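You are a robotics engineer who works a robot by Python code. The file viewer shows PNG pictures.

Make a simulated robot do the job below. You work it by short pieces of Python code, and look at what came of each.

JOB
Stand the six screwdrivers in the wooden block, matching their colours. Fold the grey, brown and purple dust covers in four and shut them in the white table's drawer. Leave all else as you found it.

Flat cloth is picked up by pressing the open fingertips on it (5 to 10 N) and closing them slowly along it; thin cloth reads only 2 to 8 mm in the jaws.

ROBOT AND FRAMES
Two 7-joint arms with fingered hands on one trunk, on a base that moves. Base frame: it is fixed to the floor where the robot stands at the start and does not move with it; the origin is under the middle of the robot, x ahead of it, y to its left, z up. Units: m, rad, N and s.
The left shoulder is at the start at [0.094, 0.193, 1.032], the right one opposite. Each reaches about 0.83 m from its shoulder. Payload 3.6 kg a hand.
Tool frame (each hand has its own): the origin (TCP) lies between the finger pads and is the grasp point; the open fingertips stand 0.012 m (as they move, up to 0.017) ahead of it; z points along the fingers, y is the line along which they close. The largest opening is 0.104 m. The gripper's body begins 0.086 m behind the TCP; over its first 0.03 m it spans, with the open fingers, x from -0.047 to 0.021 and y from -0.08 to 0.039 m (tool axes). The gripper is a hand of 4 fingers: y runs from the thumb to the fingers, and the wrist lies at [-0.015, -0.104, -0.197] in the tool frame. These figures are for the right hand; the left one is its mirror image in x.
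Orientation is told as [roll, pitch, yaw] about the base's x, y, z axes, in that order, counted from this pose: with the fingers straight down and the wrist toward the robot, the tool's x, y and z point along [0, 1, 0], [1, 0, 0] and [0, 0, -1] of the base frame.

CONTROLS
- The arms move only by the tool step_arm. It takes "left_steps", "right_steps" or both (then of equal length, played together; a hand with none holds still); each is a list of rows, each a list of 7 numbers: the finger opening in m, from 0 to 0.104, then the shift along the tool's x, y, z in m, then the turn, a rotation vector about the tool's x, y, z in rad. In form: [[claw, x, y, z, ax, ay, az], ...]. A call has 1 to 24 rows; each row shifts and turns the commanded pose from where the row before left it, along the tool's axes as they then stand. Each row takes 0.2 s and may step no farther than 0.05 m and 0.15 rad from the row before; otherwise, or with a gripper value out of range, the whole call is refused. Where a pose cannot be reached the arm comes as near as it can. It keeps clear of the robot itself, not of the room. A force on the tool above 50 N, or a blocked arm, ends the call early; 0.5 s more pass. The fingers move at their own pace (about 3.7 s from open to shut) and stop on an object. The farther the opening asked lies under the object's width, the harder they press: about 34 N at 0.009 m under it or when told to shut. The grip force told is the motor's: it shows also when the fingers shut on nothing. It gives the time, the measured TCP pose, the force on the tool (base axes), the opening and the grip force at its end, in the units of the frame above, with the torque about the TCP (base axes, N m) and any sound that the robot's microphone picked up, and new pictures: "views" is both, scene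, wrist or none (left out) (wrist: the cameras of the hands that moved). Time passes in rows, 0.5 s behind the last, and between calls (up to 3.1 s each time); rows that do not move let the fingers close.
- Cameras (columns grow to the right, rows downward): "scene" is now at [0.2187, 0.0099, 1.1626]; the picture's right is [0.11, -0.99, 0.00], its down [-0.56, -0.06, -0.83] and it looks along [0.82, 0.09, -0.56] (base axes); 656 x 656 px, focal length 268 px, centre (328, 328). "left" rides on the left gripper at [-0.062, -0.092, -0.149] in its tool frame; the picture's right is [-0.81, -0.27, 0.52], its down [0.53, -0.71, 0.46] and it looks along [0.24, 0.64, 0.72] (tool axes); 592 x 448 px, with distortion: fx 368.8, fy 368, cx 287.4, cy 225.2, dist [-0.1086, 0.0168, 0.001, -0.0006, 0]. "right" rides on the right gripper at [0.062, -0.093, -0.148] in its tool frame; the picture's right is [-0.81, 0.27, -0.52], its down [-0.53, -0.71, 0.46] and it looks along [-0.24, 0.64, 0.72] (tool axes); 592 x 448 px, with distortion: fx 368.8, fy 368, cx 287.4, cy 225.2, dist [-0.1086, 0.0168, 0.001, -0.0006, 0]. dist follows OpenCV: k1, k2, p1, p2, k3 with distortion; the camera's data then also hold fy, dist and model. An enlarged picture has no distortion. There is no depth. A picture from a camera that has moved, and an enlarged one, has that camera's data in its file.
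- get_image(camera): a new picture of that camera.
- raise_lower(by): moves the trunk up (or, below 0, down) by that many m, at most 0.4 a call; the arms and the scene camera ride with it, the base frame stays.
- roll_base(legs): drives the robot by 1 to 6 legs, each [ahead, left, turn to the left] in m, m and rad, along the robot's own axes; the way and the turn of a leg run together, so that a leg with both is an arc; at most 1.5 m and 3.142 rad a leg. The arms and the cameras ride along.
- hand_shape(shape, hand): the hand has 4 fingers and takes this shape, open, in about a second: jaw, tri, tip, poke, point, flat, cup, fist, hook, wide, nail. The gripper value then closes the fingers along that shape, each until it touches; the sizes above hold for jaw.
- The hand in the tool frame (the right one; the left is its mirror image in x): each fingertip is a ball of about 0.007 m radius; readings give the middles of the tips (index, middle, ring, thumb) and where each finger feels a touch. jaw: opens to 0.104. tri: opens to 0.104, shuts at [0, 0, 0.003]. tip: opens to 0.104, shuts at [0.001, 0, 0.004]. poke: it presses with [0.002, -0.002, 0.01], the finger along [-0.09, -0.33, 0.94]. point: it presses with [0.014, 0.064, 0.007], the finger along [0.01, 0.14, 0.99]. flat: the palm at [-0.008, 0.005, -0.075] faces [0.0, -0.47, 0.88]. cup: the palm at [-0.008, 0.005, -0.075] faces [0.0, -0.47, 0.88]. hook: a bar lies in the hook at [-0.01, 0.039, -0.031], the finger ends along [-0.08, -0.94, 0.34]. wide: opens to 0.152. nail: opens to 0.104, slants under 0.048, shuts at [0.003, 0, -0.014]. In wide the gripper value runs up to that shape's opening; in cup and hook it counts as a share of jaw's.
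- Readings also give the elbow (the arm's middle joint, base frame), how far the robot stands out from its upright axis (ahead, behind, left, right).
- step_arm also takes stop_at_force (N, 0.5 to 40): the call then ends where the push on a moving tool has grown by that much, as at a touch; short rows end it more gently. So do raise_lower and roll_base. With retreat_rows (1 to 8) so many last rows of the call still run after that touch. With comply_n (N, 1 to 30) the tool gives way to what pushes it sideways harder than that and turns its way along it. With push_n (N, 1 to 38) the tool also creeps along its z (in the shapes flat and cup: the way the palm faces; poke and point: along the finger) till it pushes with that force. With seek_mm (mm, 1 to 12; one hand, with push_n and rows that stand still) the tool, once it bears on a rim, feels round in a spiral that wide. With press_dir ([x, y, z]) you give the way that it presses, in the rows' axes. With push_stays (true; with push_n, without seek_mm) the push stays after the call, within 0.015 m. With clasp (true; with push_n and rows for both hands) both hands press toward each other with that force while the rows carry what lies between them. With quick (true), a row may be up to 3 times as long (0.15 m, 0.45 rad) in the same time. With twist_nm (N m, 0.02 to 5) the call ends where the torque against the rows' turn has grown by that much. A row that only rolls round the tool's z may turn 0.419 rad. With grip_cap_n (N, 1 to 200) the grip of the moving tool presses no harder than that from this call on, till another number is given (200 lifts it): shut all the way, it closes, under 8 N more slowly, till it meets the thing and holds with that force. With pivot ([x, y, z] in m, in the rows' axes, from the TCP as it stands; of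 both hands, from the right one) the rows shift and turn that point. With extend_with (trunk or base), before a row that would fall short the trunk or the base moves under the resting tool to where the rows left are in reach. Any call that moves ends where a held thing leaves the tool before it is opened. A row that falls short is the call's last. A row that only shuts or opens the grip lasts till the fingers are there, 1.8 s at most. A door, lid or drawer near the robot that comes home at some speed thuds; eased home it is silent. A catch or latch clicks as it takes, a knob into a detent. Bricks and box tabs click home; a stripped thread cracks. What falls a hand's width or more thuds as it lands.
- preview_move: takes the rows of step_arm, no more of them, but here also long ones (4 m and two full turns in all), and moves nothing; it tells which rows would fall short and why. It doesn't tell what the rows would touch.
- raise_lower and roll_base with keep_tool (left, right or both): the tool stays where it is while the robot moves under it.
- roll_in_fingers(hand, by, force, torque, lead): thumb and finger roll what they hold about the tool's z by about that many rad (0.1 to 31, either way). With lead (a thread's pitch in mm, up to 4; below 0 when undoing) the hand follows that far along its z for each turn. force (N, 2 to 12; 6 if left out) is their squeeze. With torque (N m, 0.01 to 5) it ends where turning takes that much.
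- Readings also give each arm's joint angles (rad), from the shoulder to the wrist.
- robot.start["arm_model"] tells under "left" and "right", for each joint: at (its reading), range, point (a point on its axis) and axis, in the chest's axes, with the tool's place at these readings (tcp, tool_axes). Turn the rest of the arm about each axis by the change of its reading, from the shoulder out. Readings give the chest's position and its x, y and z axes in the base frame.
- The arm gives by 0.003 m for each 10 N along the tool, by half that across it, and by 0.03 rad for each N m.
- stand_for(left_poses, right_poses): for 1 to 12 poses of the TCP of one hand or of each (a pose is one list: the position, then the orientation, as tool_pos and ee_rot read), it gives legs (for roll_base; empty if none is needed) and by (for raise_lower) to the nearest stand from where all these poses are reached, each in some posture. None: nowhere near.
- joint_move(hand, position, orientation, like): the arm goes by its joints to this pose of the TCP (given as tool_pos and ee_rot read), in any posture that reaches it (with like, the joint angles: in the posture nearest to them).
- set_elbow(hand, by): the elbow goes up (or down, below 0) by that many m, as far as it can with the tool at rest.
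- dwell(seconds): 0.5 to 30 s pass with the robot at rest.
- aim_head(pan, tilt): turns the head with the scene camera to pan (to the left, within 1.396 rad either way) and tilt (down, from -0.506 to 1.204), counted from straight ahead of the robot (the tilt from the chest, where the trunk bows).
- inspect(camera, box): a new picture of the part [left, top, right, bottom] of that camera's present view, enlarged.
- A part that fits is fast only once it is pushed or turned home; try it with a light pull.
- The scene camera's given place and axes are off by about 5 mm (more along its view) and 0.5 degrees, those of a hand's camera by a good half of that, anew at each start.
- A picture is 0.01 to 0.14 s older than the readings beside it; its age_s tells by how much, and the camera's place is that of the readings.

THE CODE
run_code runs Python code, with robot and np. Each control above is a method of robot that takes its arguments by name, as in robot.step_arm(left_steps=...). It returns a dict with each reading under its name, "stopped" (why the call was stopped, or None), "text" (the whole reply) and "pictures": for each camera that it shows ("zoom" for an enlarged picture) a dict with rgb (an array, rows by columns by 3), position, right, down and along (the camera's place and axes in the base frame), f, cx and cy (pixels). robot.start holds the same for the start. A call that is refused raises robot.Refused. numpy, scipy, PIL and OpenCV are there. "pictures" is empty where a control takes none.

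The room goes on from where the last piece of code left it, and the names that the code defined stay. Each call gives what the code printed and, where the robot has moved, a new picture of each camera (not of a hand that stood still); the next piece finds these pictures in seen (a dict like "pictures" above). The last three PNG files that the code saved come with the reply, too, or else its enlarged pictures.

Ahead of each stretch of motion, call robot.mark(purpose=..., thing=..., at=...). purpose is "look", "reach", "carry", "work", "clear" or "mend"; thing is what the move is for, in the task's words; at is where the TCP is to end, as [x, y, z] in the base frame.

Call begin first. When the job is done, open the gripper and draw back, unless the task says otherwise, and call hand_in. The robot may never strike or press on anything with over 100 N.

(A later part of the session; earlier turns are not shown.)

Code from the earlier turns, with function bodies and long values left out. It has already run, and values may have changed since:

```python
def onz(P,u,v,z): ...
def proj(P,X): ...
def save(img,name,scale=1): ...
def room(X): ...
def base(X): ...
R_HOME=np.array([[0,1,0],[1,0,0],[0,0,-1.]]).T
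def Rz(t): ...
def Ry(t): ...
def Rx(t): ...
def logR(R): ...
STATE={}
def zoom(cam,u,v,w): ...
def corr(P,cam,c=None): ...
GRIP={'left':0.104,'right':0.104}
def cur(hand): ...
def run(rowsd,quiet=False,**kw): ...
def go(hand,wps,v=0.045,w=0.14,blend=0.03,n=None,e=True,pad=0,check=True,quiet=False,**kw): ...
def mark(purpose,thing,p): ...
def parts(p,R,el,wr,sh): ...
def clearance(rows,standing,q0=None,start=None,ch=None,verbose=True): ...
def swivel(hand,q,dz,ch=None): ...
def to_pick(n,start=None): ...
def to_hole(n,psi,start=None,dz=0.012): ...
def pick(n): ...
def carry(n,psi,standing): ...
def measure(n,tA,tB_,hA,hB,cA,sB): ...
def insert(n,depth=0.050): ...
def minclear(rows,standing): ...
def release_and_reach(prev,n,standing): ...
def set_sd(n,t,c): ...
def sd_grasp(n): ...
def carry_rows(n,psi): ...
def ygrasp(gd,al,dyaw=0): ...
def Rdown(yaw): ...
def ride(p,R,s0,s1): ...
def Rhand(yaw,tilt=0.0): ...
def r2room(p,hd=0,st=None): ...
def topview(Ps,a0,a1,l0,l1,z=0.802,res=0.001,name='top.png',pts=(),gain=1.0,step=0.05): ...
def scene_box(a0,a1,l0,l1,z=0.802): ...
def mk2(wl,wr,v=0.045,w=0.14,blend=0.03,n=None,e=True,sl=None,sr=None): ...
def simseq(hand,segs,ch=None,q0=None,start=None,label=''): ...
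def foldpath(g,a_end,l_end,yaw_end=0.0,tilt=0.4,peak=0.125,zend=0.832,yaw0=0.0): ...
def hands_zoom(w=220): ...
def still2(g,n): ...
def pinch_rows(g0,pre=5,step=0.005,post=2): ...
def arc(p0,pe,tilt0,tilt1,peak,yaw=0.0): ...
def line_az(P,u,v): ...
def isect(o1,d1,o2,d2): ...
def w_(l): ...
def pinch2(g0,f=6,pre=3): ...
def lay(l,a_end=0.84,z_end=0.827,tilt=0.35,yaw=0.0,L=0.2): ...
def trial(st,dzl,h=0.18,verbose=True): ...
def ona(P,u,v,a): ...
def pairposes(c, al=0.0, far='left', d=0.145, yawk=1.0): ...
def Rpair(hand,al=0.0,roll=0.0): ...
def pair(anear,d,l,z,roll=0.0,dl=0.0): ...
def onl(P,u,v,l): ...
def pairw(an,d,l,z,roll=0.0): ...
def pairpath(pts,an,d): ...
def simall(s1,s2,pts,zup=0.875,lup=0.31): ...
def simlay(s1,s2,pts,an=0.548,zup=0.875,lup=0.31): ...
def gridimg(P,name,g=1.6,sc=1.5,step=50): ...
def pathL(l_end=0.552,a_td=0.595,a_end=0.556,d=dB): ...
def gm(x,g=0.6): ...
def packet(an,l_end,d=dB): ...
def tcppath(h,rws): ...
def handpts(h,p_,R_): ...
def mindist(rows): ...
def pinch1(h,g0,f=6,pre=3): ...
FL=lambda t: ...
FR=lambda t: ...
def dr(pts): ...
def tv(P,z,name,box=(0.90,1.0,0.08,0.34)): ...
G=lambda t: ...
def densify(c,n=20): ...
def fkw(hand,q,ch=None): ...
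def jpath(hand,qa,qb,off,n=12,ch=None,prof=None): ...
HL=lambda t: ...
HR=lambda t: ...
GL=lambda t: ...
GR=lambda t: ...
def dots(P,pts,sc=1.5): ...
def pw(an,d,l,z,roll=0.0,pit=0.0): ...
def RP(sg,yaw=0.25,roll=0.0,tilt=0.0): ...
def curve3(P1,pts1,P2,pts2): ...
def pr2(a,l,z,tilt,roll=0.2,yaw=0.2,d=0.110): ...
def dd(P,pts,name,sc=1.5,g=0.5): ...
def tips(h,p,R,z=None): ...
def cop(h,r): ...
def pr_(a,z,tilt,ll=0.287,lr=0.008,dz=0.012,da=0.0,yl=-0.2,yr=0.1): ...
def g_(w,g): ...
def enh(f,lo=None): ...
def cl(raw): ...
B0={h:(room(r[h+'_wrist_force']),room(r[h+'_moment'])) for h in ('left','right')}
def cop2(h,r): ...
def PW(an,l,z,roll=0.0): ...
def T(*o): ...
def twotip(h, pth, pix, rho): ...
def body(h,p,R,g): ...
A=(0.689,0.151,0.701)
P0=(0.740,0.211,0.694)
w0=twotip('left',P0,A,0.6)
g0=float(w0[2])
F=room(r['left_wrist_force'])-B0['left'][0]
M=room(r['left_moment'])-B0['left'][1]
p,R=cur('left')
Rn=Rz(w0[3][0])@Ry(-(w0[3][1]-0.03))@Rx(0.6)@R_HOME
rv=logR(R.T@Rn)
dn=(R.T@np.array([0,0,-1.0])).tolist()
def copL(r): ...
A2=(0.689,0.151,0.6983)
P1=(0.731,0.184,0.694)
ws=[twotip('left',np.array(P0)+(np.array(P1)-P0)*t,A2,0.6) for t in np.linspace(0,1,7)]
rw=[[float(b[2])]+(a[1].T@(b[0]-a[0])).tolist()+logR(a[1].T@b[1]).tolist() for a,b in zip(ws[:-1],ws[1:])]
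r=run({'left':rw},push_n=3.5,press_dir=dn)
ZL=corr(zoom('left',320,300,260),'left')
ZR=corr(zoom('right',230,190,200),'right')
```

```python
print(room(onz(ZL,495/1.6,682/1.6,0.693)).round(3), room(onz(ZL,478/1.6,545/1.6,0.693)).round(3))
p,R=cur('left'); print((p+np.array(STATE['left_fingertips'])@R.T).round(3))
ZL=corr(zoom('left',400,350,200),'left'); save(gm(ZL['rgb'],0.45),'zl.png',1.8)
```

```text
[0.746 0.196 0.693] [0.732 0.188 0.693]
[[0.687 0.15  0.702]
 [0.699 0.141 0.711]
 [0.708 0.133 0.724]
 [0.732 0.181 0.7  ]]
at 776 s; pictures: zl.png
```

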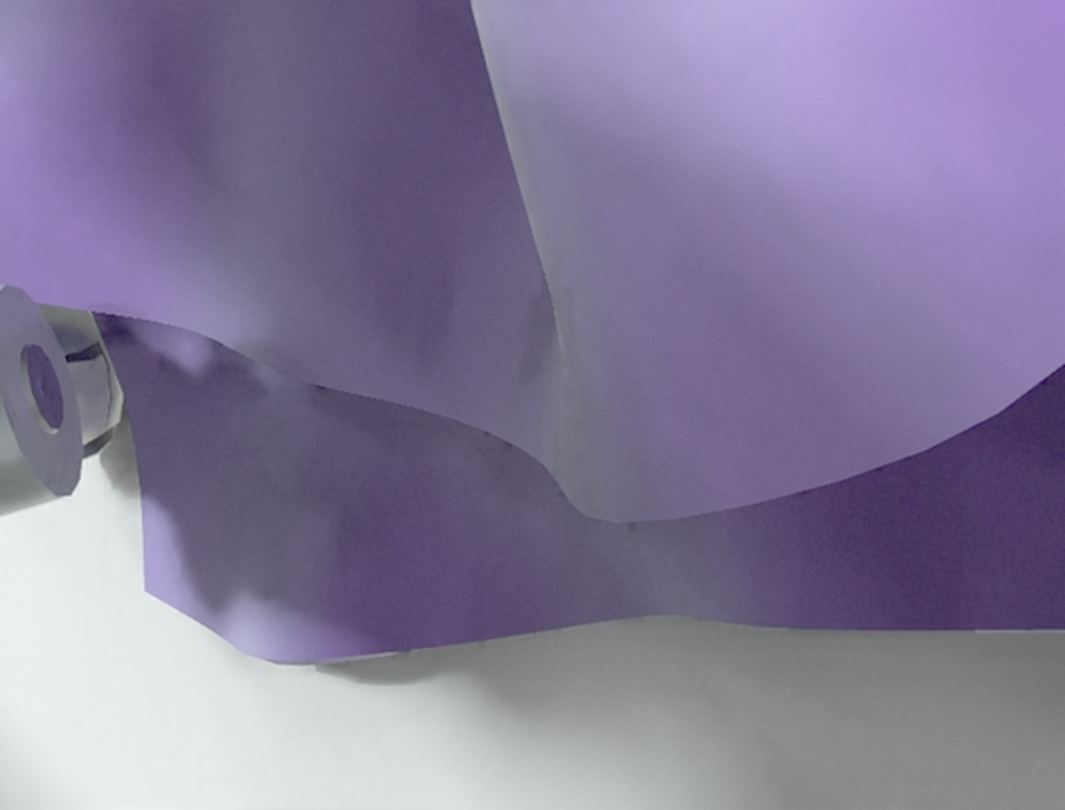

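```python
A3=(0.689,0.151,0.6983)
Pq=[(0.732,0.184,0.700),(0.735,0.203,0.701),(0.735,0.222,0.700),(0.734,0.224,0.693)]
def relrows(ws): return [[float(b[2])]+(a[1].T@(b[0]-a[0])).tolist()+logR(a[1].T@b[1]).tolist() for a,b in zip(ws[:-1],ws[1:])]
ws=[ws[-1]]+[twotip('left',P,A3,0.6) for P in Pq]
print([(w[3].round(2),round(w[2],3)) for w in ws])
rw=relrows(ws); rw=rw[:1]+[[rw[1][0]]+(np.array(rw[1][1:])/2).tolist()]*2+[[rw[2][0]]+(np.array(rw[2][1:])/2).tolist()]*3
rw[-1]=[rw[-1][0],0,0,0,0,0,0]; last=relrows(ws)[-1]
mark('mend','purple dust cover',ws[-1][0]-[0,0,0.003])
r=run({'left':rw+[last]},quiet=True)
r=run({'left':[[last[0],0,0,0,0,0,0]]*3},push_n=5,press_dir=dn); print(copL(r))
p,R=cur('left'); print((p+np.array(STATE['left_fingertips'])@R.T).round(3))
ZL=corr(zoom('left',350,330,260),'left'); save(gm(ZL['rgb'],0.5),'zl.png',1.6)
```

```text
[(array([-2.41,  0.14]), np.float64(0.038)), (array([-2.42,  0.03]), np.float64(0.039)), (array([-2.24,  0.01]), np.float64(0.054)), (array([-2.1 ,  0.02]), np.float64(0.069)), (array([-2.08,  0.1 ]), np.float64(0.07))]
left p [0.7118 0.1873 0.7043] rpy [ 0.6   -0.1   -2.084] F [-1.9  1.3  6.1] w 0.0616 gf 0.4 q [0.923, 0.476, -0.693, 1.014, 1.714, -0.958, -2.299] elb [0.44 0.44 0.98]
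(array([-2. ,  0.6,  6.5]), array([ 0.116, -0.105,  0.09 ]), array([0.731, 0.204]))
[[0.689 0.153 0.702]
 [0.704 0.15  0.711]
 [0.716 0.147 0.723]
 [0.732 0.218 0.699]]
at 779 s; pictures: scene, left, zl.png
```

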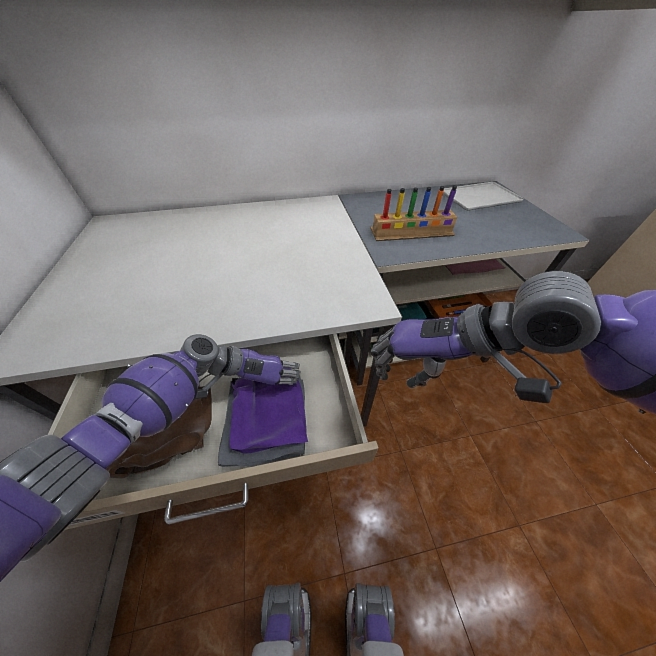

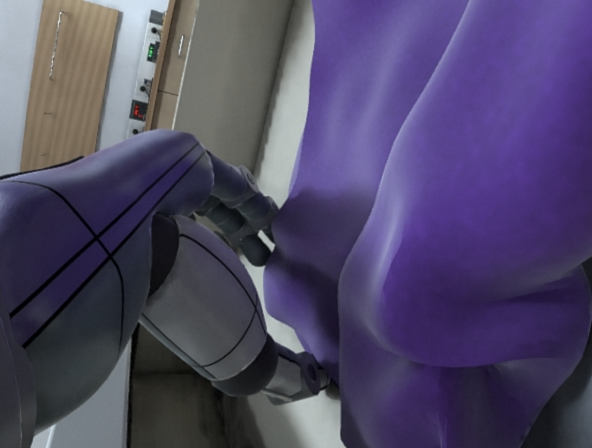

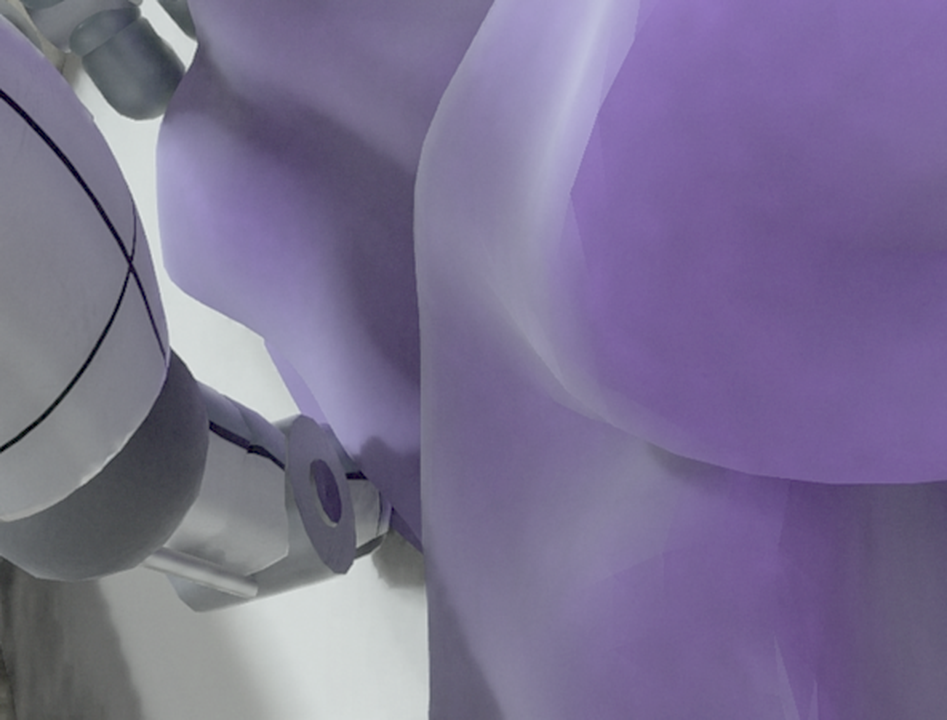

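```python
p,R=cur('left'); g=GRIP['left']
wl=[(p+[-0.002,0.0,0.025],R,g),(np.array([0.675,0.23,0.80]),R,g),(np.array([0.60,0.42,0.90]),Rhand(-1.5,0.1),0.04)]
simseq('left',[wl])
mark('clear','purple dust cover',wl[-1][0]); r=go('left',wl,v=0.035,blend=0.015)
ZS=corr(zoom('scene',270,410,115),'scene'); save(gm(ZS['rgb'],0.55),'zs.png',1.6)
ZR=corr(zoom('right',215,195,200),'right'); save(gm(ZR['rgb'],0.55),'zr.png',1.8)
PL=corr(robot.get_image(camera='left')['pictures']['left'],'left'); uv=proj(PL,np.array([base([0.66,0.22,0.70])]))[0]
ZL=corr(zoom('left',uv[0],uv[1],240),'left'); save(gm(ZL['rgb'],0.55),'zl.png',1.8)
```

```text
left [0.6  0.42 0.9 ] [ 0.53  1.46 -0.43  1.79  2.15 -1.   -1.36] m 0.71 e 0.000 elb [0.35 0.64 1.17] l[0.46 0.64] zmin 0.98 wr [0.61 0.54 1.09]
  stopped: stopped in row 3 (left hand): the held thing left the tool; the commanded pose is now the measured one {'stopped in row 3 (left hand)': 'the held thing left the tool; the commanded pose is now the measured one'}
left p [0.6894 0.211  0.7679] rpy [ 0.597 -0.101 -2.085] F [-0.2  0.6 -0.7] w 0.071 gf 0.1 q [0.841, 0.679, -0.663, 1.4, 1.681, -0.96, -2.046] elb [0.42 0.5  0.99]
at 780 s; pictures: scene, left, zs.png, zr.png, zl.png
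```

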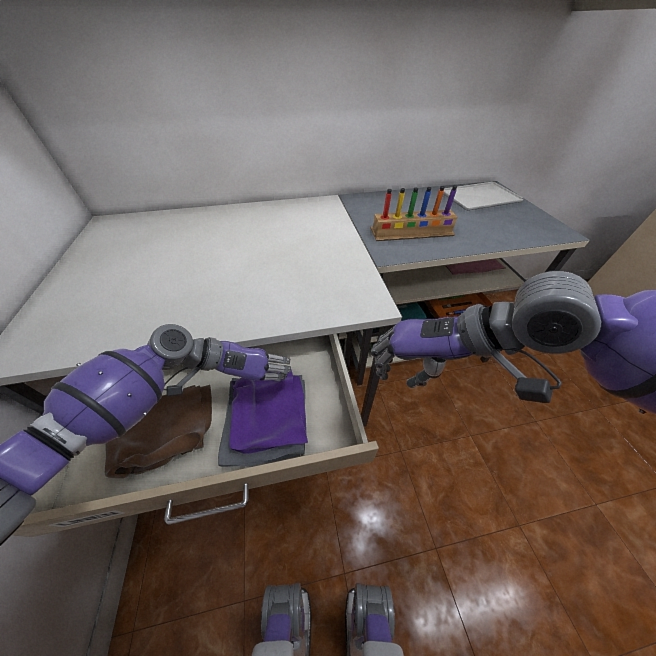

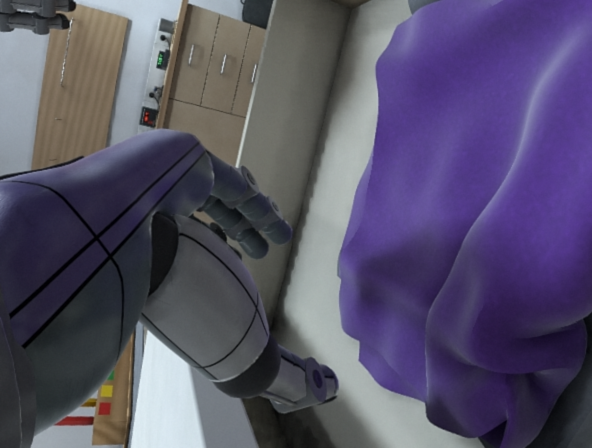

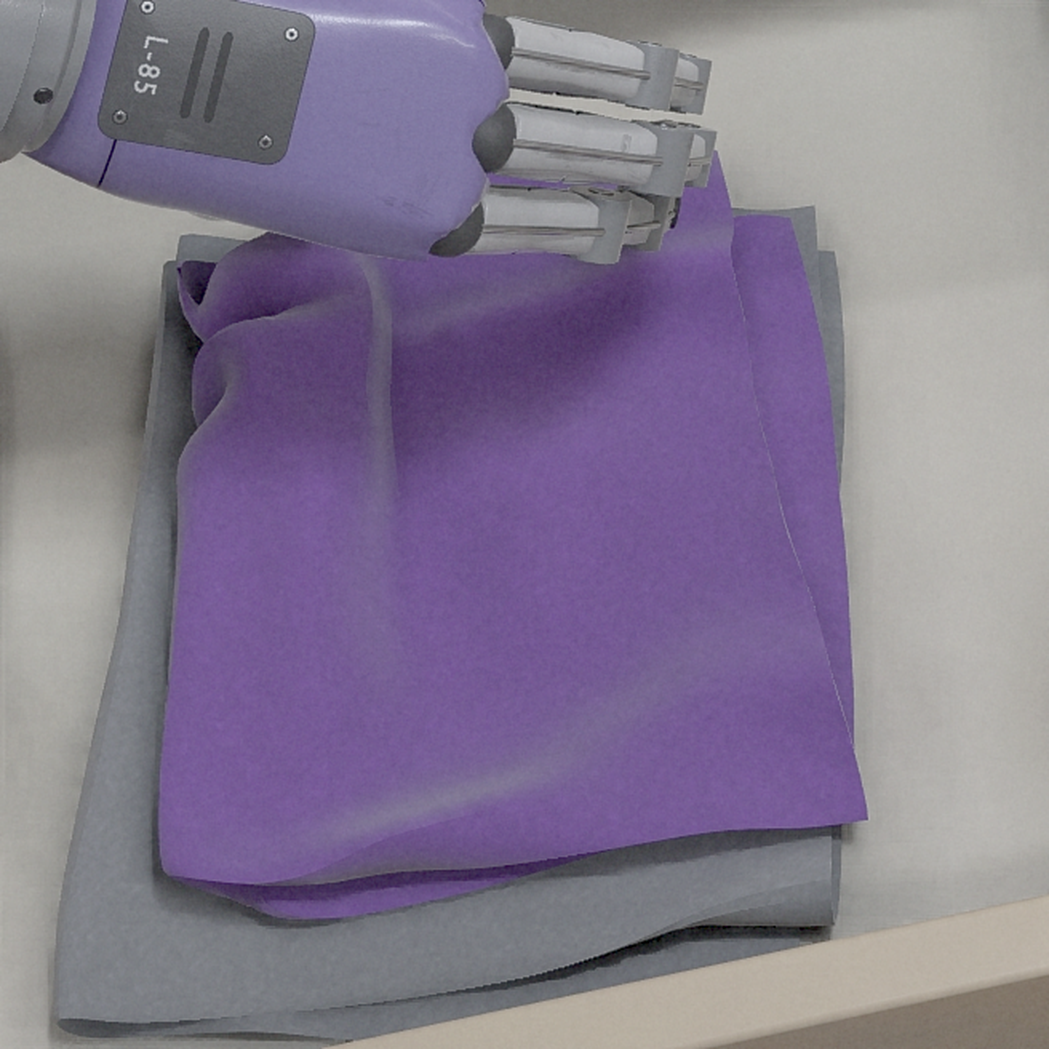

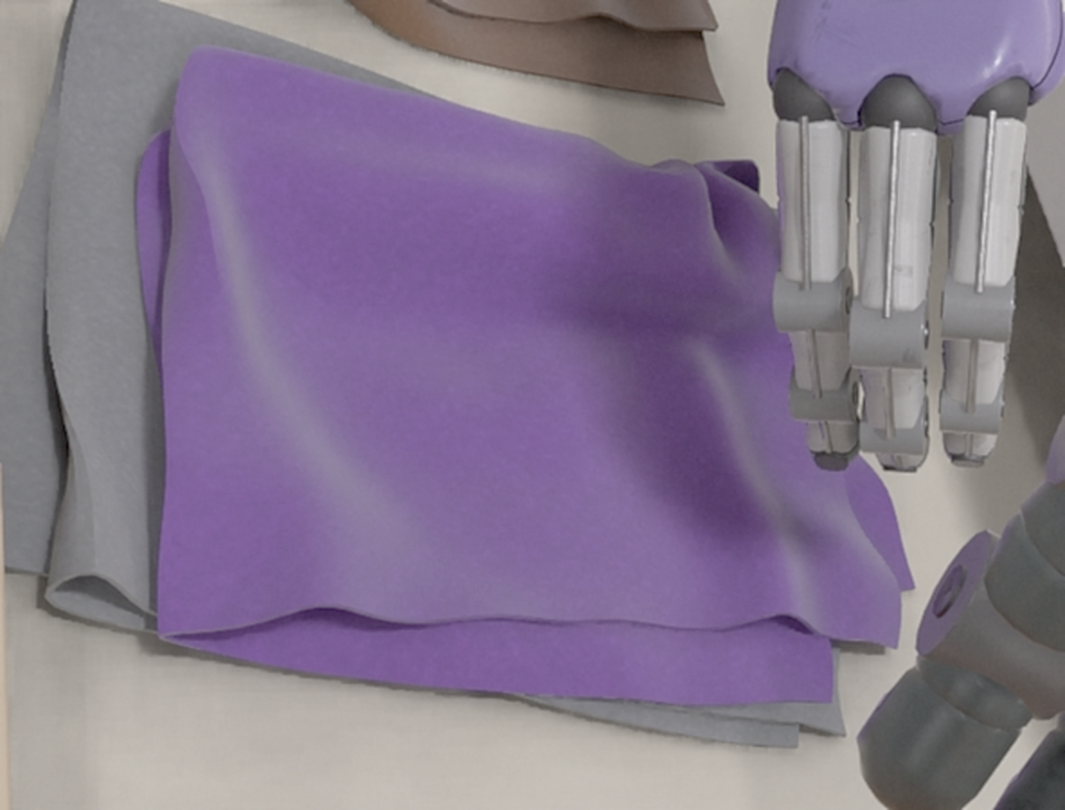

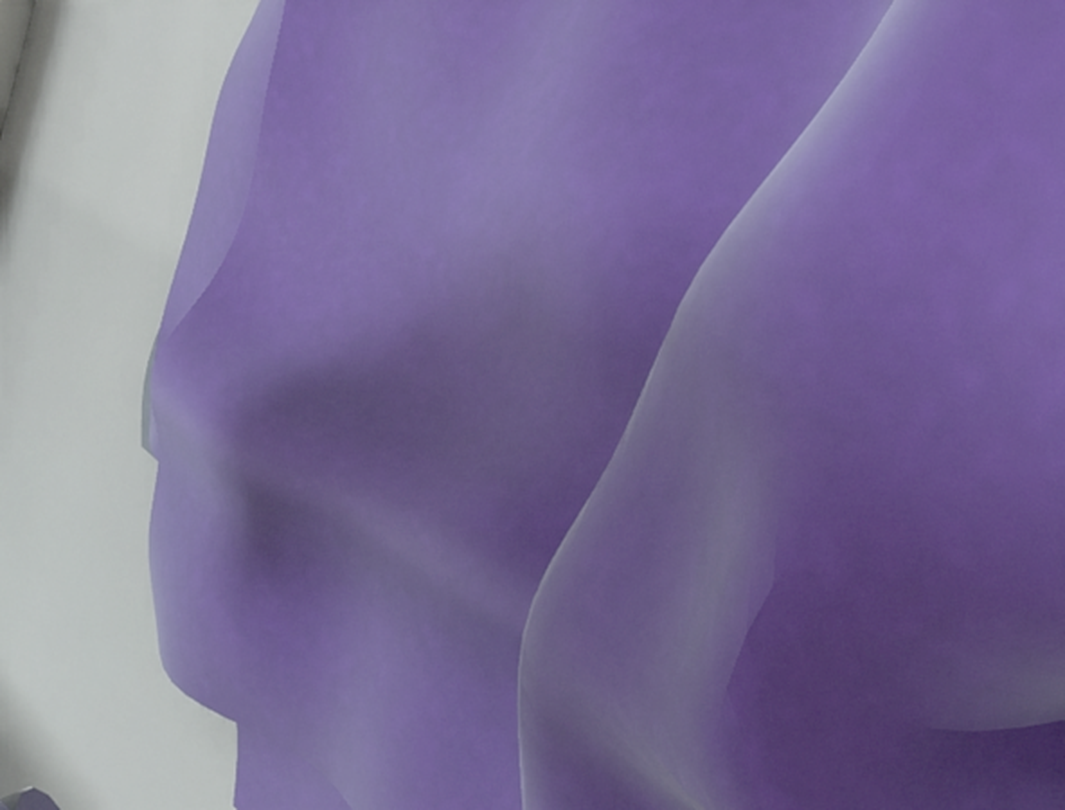

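```python
PL=corr(robot.get_image(camera='left')['pictures']['left'],'left')
c4=T((ZR,915/1.8,589/1.8),(PL,359,360)); print('low',c4, room(onz(ZR,915/1.8,589/1.8,0.693)).round(3))
c1=T((ZR,896/1.8,648/1.8),(ZL,163/1.8,665/1.8)); print('top',c1)
c2=T((ZR,831/1.8,701/1.8),(ZS,791/1.6,217/1.6)); print('2nd',c2)
print(np.linalg.norm(c4[0]-c2[0]),np.linalg.norm(c4[0]-c1[0]),np.linalg.norm(c1[0]-c2[0]))
ZL2=corr(zoom('left',390,360,180),'left'); save(gm(ZL2['rgb'],0.5),'zl.png',1.6)
```

```text
low (array([0.743, 0.186, 0.693]), [0.0005, 0.0005]) [0.743 0.186 0.693]
top (array([0.729, 0.163, 0.696]), [0.0018, 0.0018])
2nd (array([0.696, 0.141, 0.702]), [0.0006, 0.0006])
0.06568865959966001 0.027092434368288135 0.040112342240263194
at 780 s; pictures: zl.png
```

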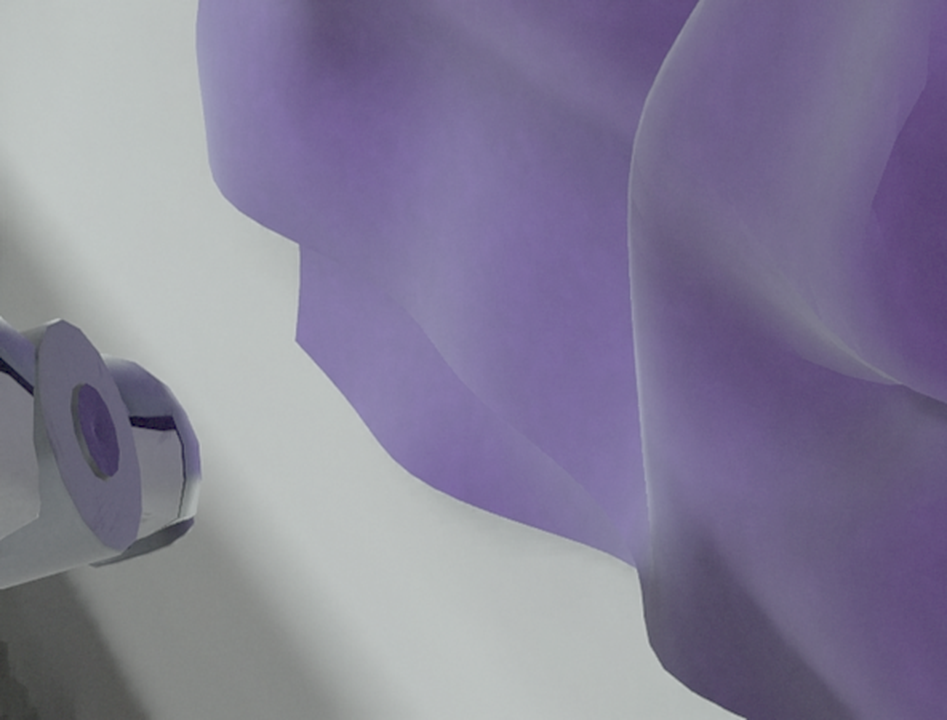

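```python
A4=(0.683,0.149,0.6975); Q0=(0.716,0.213,0.695); Q1=(0.708,0.190,0.696)
for rho in (0.25,0.35):
    w0=twotip('left',Q0,A4,rho); w1=twotip('left',Q1,A4,rho); print(rho,w0[0],w0[2],w0[3],w1[0],w1[2],w1[3])
    print(body('left',*w0[:3])[:,[0,2]].tolist()); print(body('left',*w1[:3])[:,[0,2]].tolist())
    simseq('left',[[(w0[0]+[0,0,0.02],w0[1]),(w0[0],w0[1])],[(w1[0],w1[1])]])
save(dots(ZL2,np.array([base(list(Q0)),base(list(A4)),base(list(Q1))]),1.6),'d.png',1.0)
```

```text
0.25 [0.7014 0.1798 0.7077] 0.056532558855794314 [-1.9736  0.0573] [0.6973 0.1682 0.7082] 0.03240840261970565 [-2.0084  0.0653]
[[0.714, 0.74], [0.708, 0.771], [0.711, 0.805], [0.743, 0.813], [0.715, 0.786], [0.718, 0.747], [0.651, 0.831], [0.715, 0.896]]
[[0.713, 0.74], [0.705, 0.771], [0.705, 0.806], [0.74, 0.813], [0.714, 0.786], [0.714, 0.748], [0.652, 0.831], [0.716, 0.896]]
 left [0.7  0.18 0.71] [ 1.08  0.43 -0.83  0.96  1.55 -1.08 -1.83] m 0.83 e 0.000 elb [0.47 0.42 1.  ] l[0.42 0.48] zmin 0.99 wr [0.72 0.3  0.9 ]
 left [0.7  0.17 0.71] [ 1.09  0.41 -0.84  0.94  1.55 -1.1  -1.85] m 0.81 e 0.000 elb [0.47 0.41 0.99] l[0.41 0.41] zmin 0.99 wr [0.72 0.29 0.9 ]
0.35 [0.7011 0.1799 0.7079] 0.056532558855794314 [-1.979   0.0644] [0.697  0.1684 0.7084] 0.03240840261970565 [-2.0165  0.0759]
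[[0.711, 0.743], [0.702, 0.774], [0.702, 0.807], [0.733, 0.815], [0.708, 0.783], [0.715, 0.746], [0.64, 0.82], [0.698, 0.891]]
[[0.71, 0.744], [0.7, 0.775], [0.697, 0.808], [0.731, 0.814], [0.707, 0.783], [0.71, 0.746], [0.642, 0.82], [0.7, 0.89]]
 left [0.7  0.18 0.71] [ 1.01  0.47 -0.8   1.06  1.55 -1.   -1.88] m 0.87 e 0.000 elb [0.46 0.43 0.99] l[0.43 0.48] zmin 0.99 wr [0.7  0.31 0.89]
 left [0.7  0.17 0.71] [ 1.02  0.45 -0.81  1.03  1.56 -1.03 -1.9 ] m 0.85 e 0.000 elb [0.46 0.43 0.99] l[0.43 0.43] zmin 0.99 wr [0.7  0.3  0.89]
at 780 s; pictures: d.png
```

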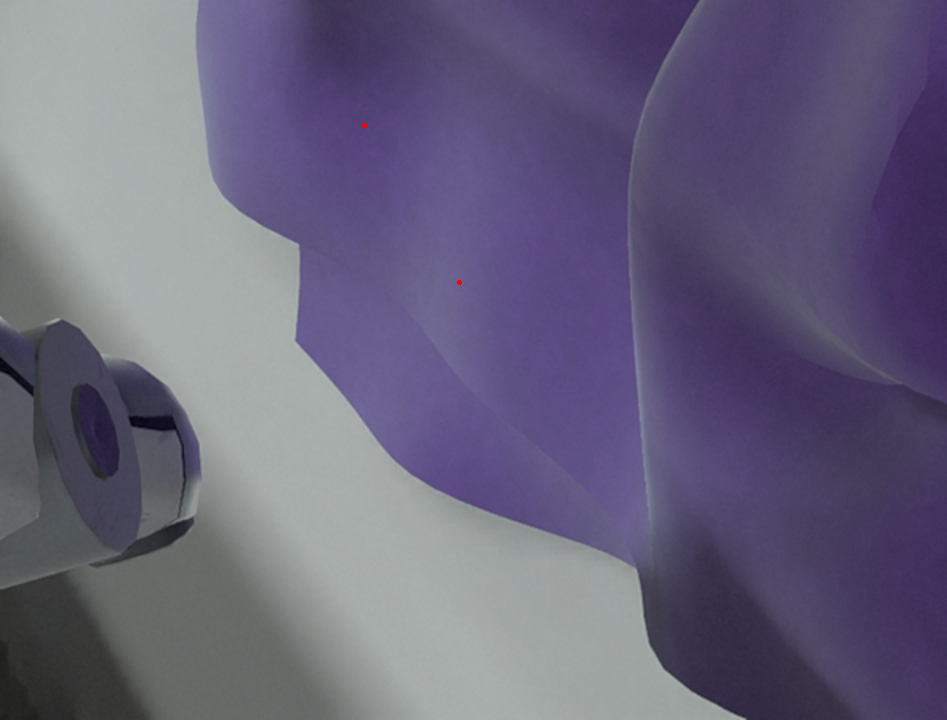

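```python
A4=(0.680,0.146,0.6975); rho=0.25
w0=twotip('left',Q0,A4,rho); g0=float(w0[2])
mark('mend','purple dust cover',w0[0]-[0,0,0.002])
r=go('left',[(w0[0]+[-0.002,0.003,0.03],w0[1],g0),(w0[0]+[0,0,0.004],w0[1],g0)],v=0.02,w=0.1,blend=0.012)
B0['left']=(room(STATE['left_wrist_force']),room(STATE['left_moment']))
dn=(cur('left')[1].T@np.array([0,0,-1.0])).tolist()
r=run({'left':[[g0]+(np.array(dn)*0.002).tolist()+[0,0,0]]*2+[[g0,0,0,0,0,0,0]]*2},push_n=5,press_dir=dn); print(copL(r))
p,R=cur('left'); print((p+np.array(STATE['left_fingertips'])@R.T).round(3))
ZL=corr(zoom('left',320,320,260),'left'); save(gm(ZL['rgb'],0.5),'zl.png',1.6)
```

```text
left p [0.6995 0.1784 0.712 ] rpy [ 0.251 -0.054 -1.991] F [ 0.1  0.7 -0.4] w 0.0624 gf 0.0 q [1.077, 0.435, -0.824, 0.981, 1.534, -1.101, -1.819] elb [0.47 0.42 1.  ]
left p [0.7    0.1785 0.7054] rpy [ 0.253 -0.054 -1.991] F [-0.3  1.4  3.9] w 0.0593 gf 0.0 q [1.077, 0.419, -0.82, 0.942, 1.538, -1.098, -1.85] elb [0.47 0.41 0.99]
(array([-0.4,  0.7,  4.3]), array([-0.065,  0.028, -0.03 ]), array([0.694, 0.162]))
[[0.681 0.146 0.702]
 [0.695 0.14  0.707]
 [0.708 0.133 0.714]
 [0.717 0.213 0.701]]
at 783 s; pictures: scene, left, zl.png
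```

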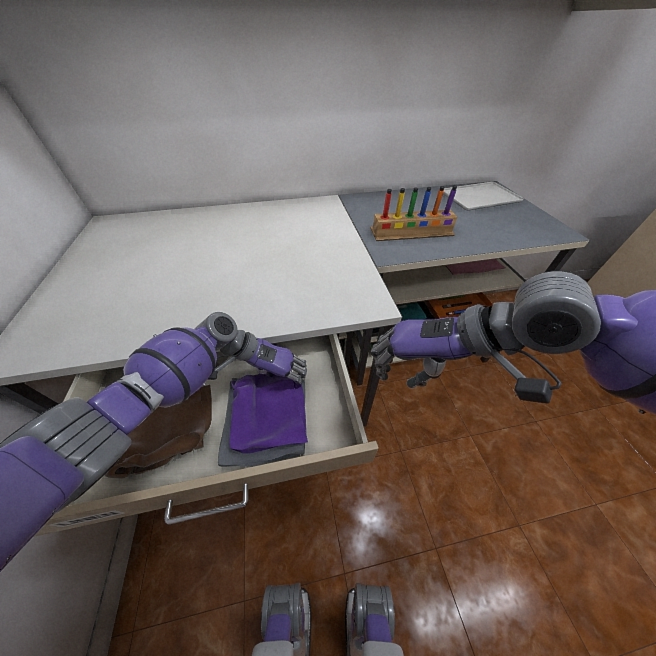

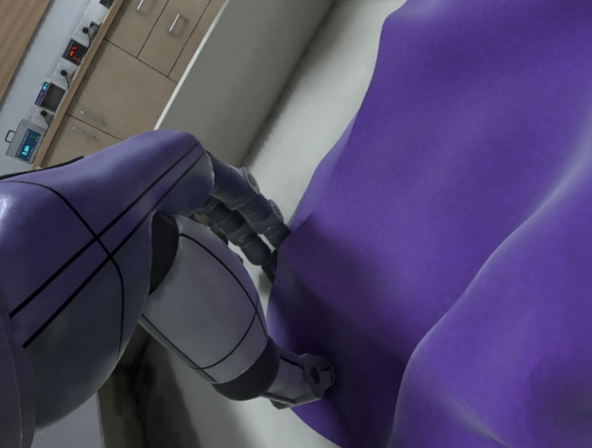

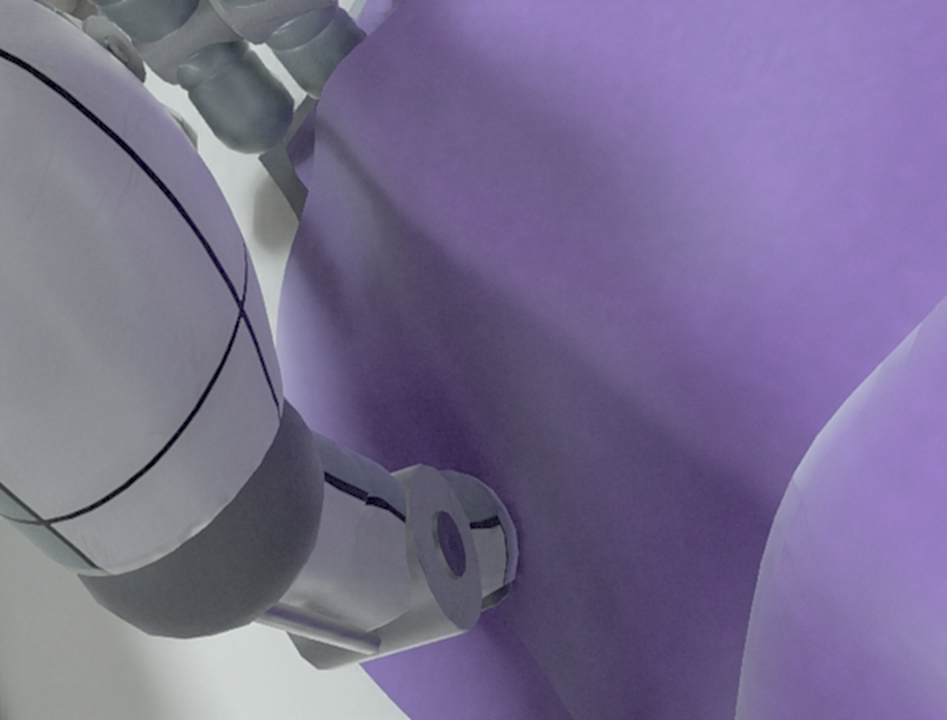

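```python
Qa=np.array([0.716,0.213,0.694]); Qb=np.array([0.708,0.190,0.6942])
ws=[w0]+[twotip('left',Qa+(Qb-Qa)*t,A4,rho) for t in np.linspace(0,1,7)]
rw=relrows(ws)
mark('mend','purple dust cover',ws[-1][0]-[0,0,0.002])
r=run({'left':rw},push_n=5,press_dir=dn); print(copL(r))
ZL=corr(zoom('left',320,320,260),'left'); save(gm(ZL['rgb'],0.5),'zl.png',1.6)
ZR=corr(zoom('right',215,195,200),'right'); save(gm(ZR['rgb'],0.55),'zr.png',1.8)
```

```text
left p [0.6961 0.1663 0.7057] rpy [ 0.253 -0.091 -2.037] F [-0.6 -0.3  5.9] w 0.0394 gf 2.4 q [1.093, 0.38, -0.81, 0.88, 1.569, -1.136, -1.92] elb [0.47 0.4  0.99]
(array([-0.7, -1. ,  6.3]), array([ 0.102, -0.068,  0.01 ]), array([0.708, 0.184]))
at 785 s; pictures: scene, left, zl.png, zr.png
```

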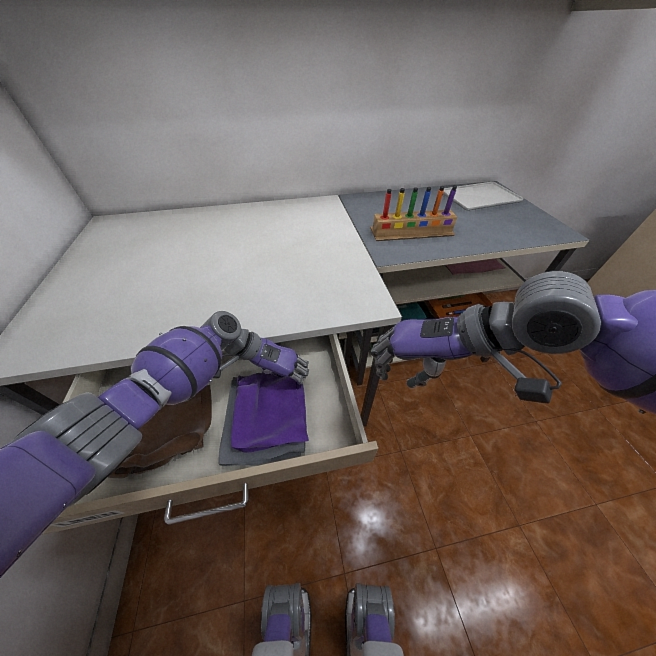

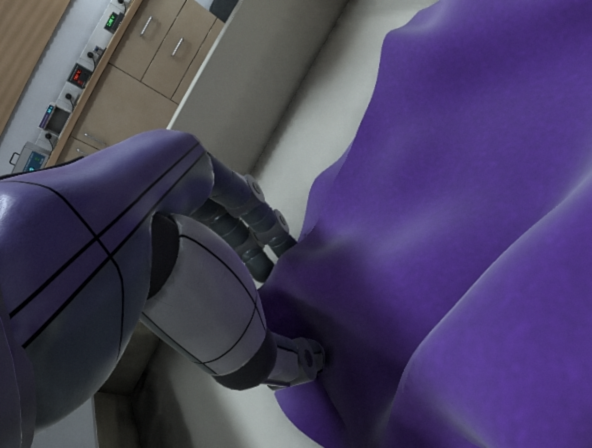

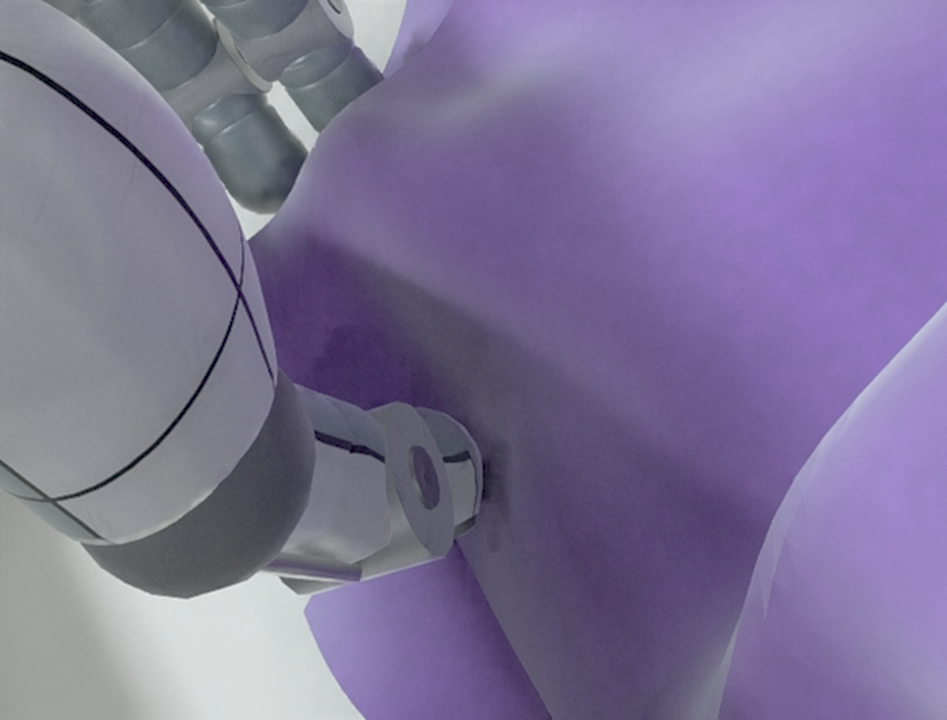

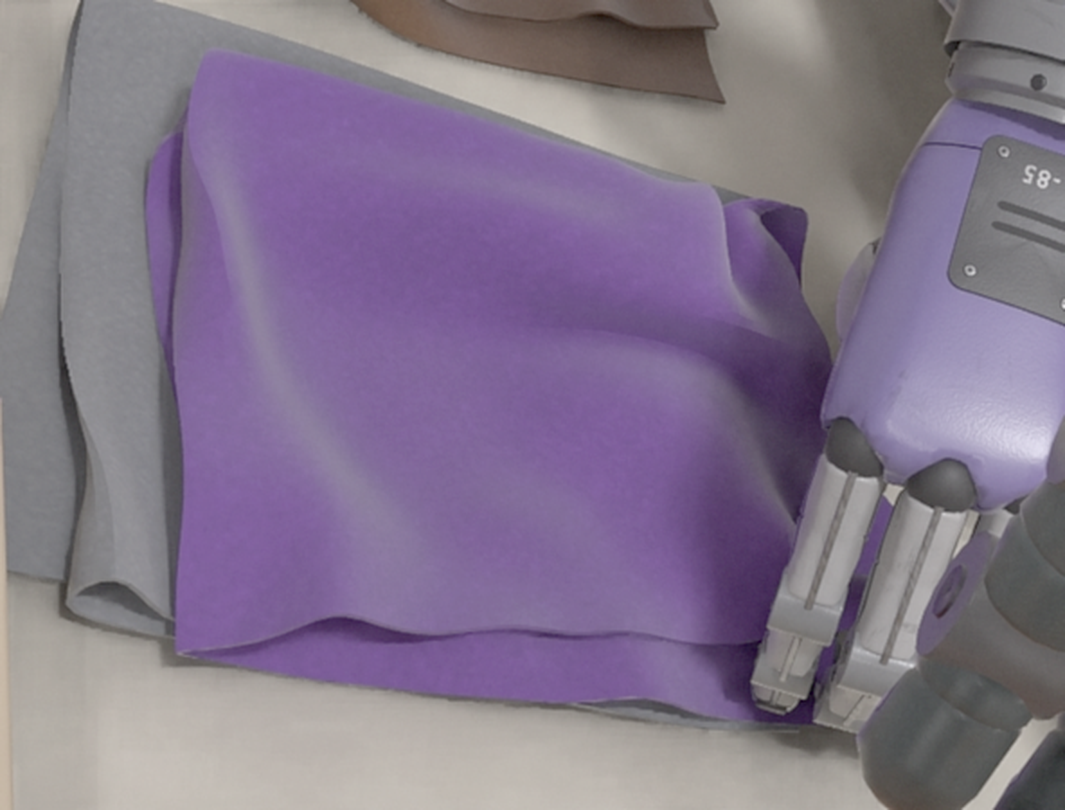

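```python
p,R=cur('left'); g=0.04
wl=[(p+[-0.002,0.0,0.03],R,g),(np.array([0.66,0.24,0.82]),Rz(0.1)@R,g),(np.array([0.58,0.42,0.90]),Rhand(-1.5,0.1),g)]
mark('clear','purple dust cover',wl[-1][0]); r=go('left',wl,v=0.035,blend=0.015)
ZS=corr(zoom('scene',270,410,115),'scene'); save(gm(ZS['rgb'],0.55),'zs.png',1.6)
ZR=corr(zoom('right',215,195,200),'right'); save(gm(ZR['rgb'],0.55),'zr.png',1.8)
PL=corr(robot.get_image(camera='left')['pictures']['left'],'left'); uv=proj(PL,np.array([base([0.64,0.22,0.70])]))[0]
ZL=corr(zoom('left',uv[0],uv[1],260),'left'); save(gm(ZL['rgb'],0.55),'zl.png',1.8)
```

```text
left p [0.5812 0.4211 0.8976] rpy [ 0.002 -0.101 -1.497] F [ 0.2  0.9 -0.4] w 0.0382 gf 0.1 q [0.356, 1.58, -0.377, 1.859, 2.279, -0.871, -1.452] elb [0.34 0.65 1.2 ]
at 788 s; pictures: scene, left, zs.png, zr.png, zl.png
```

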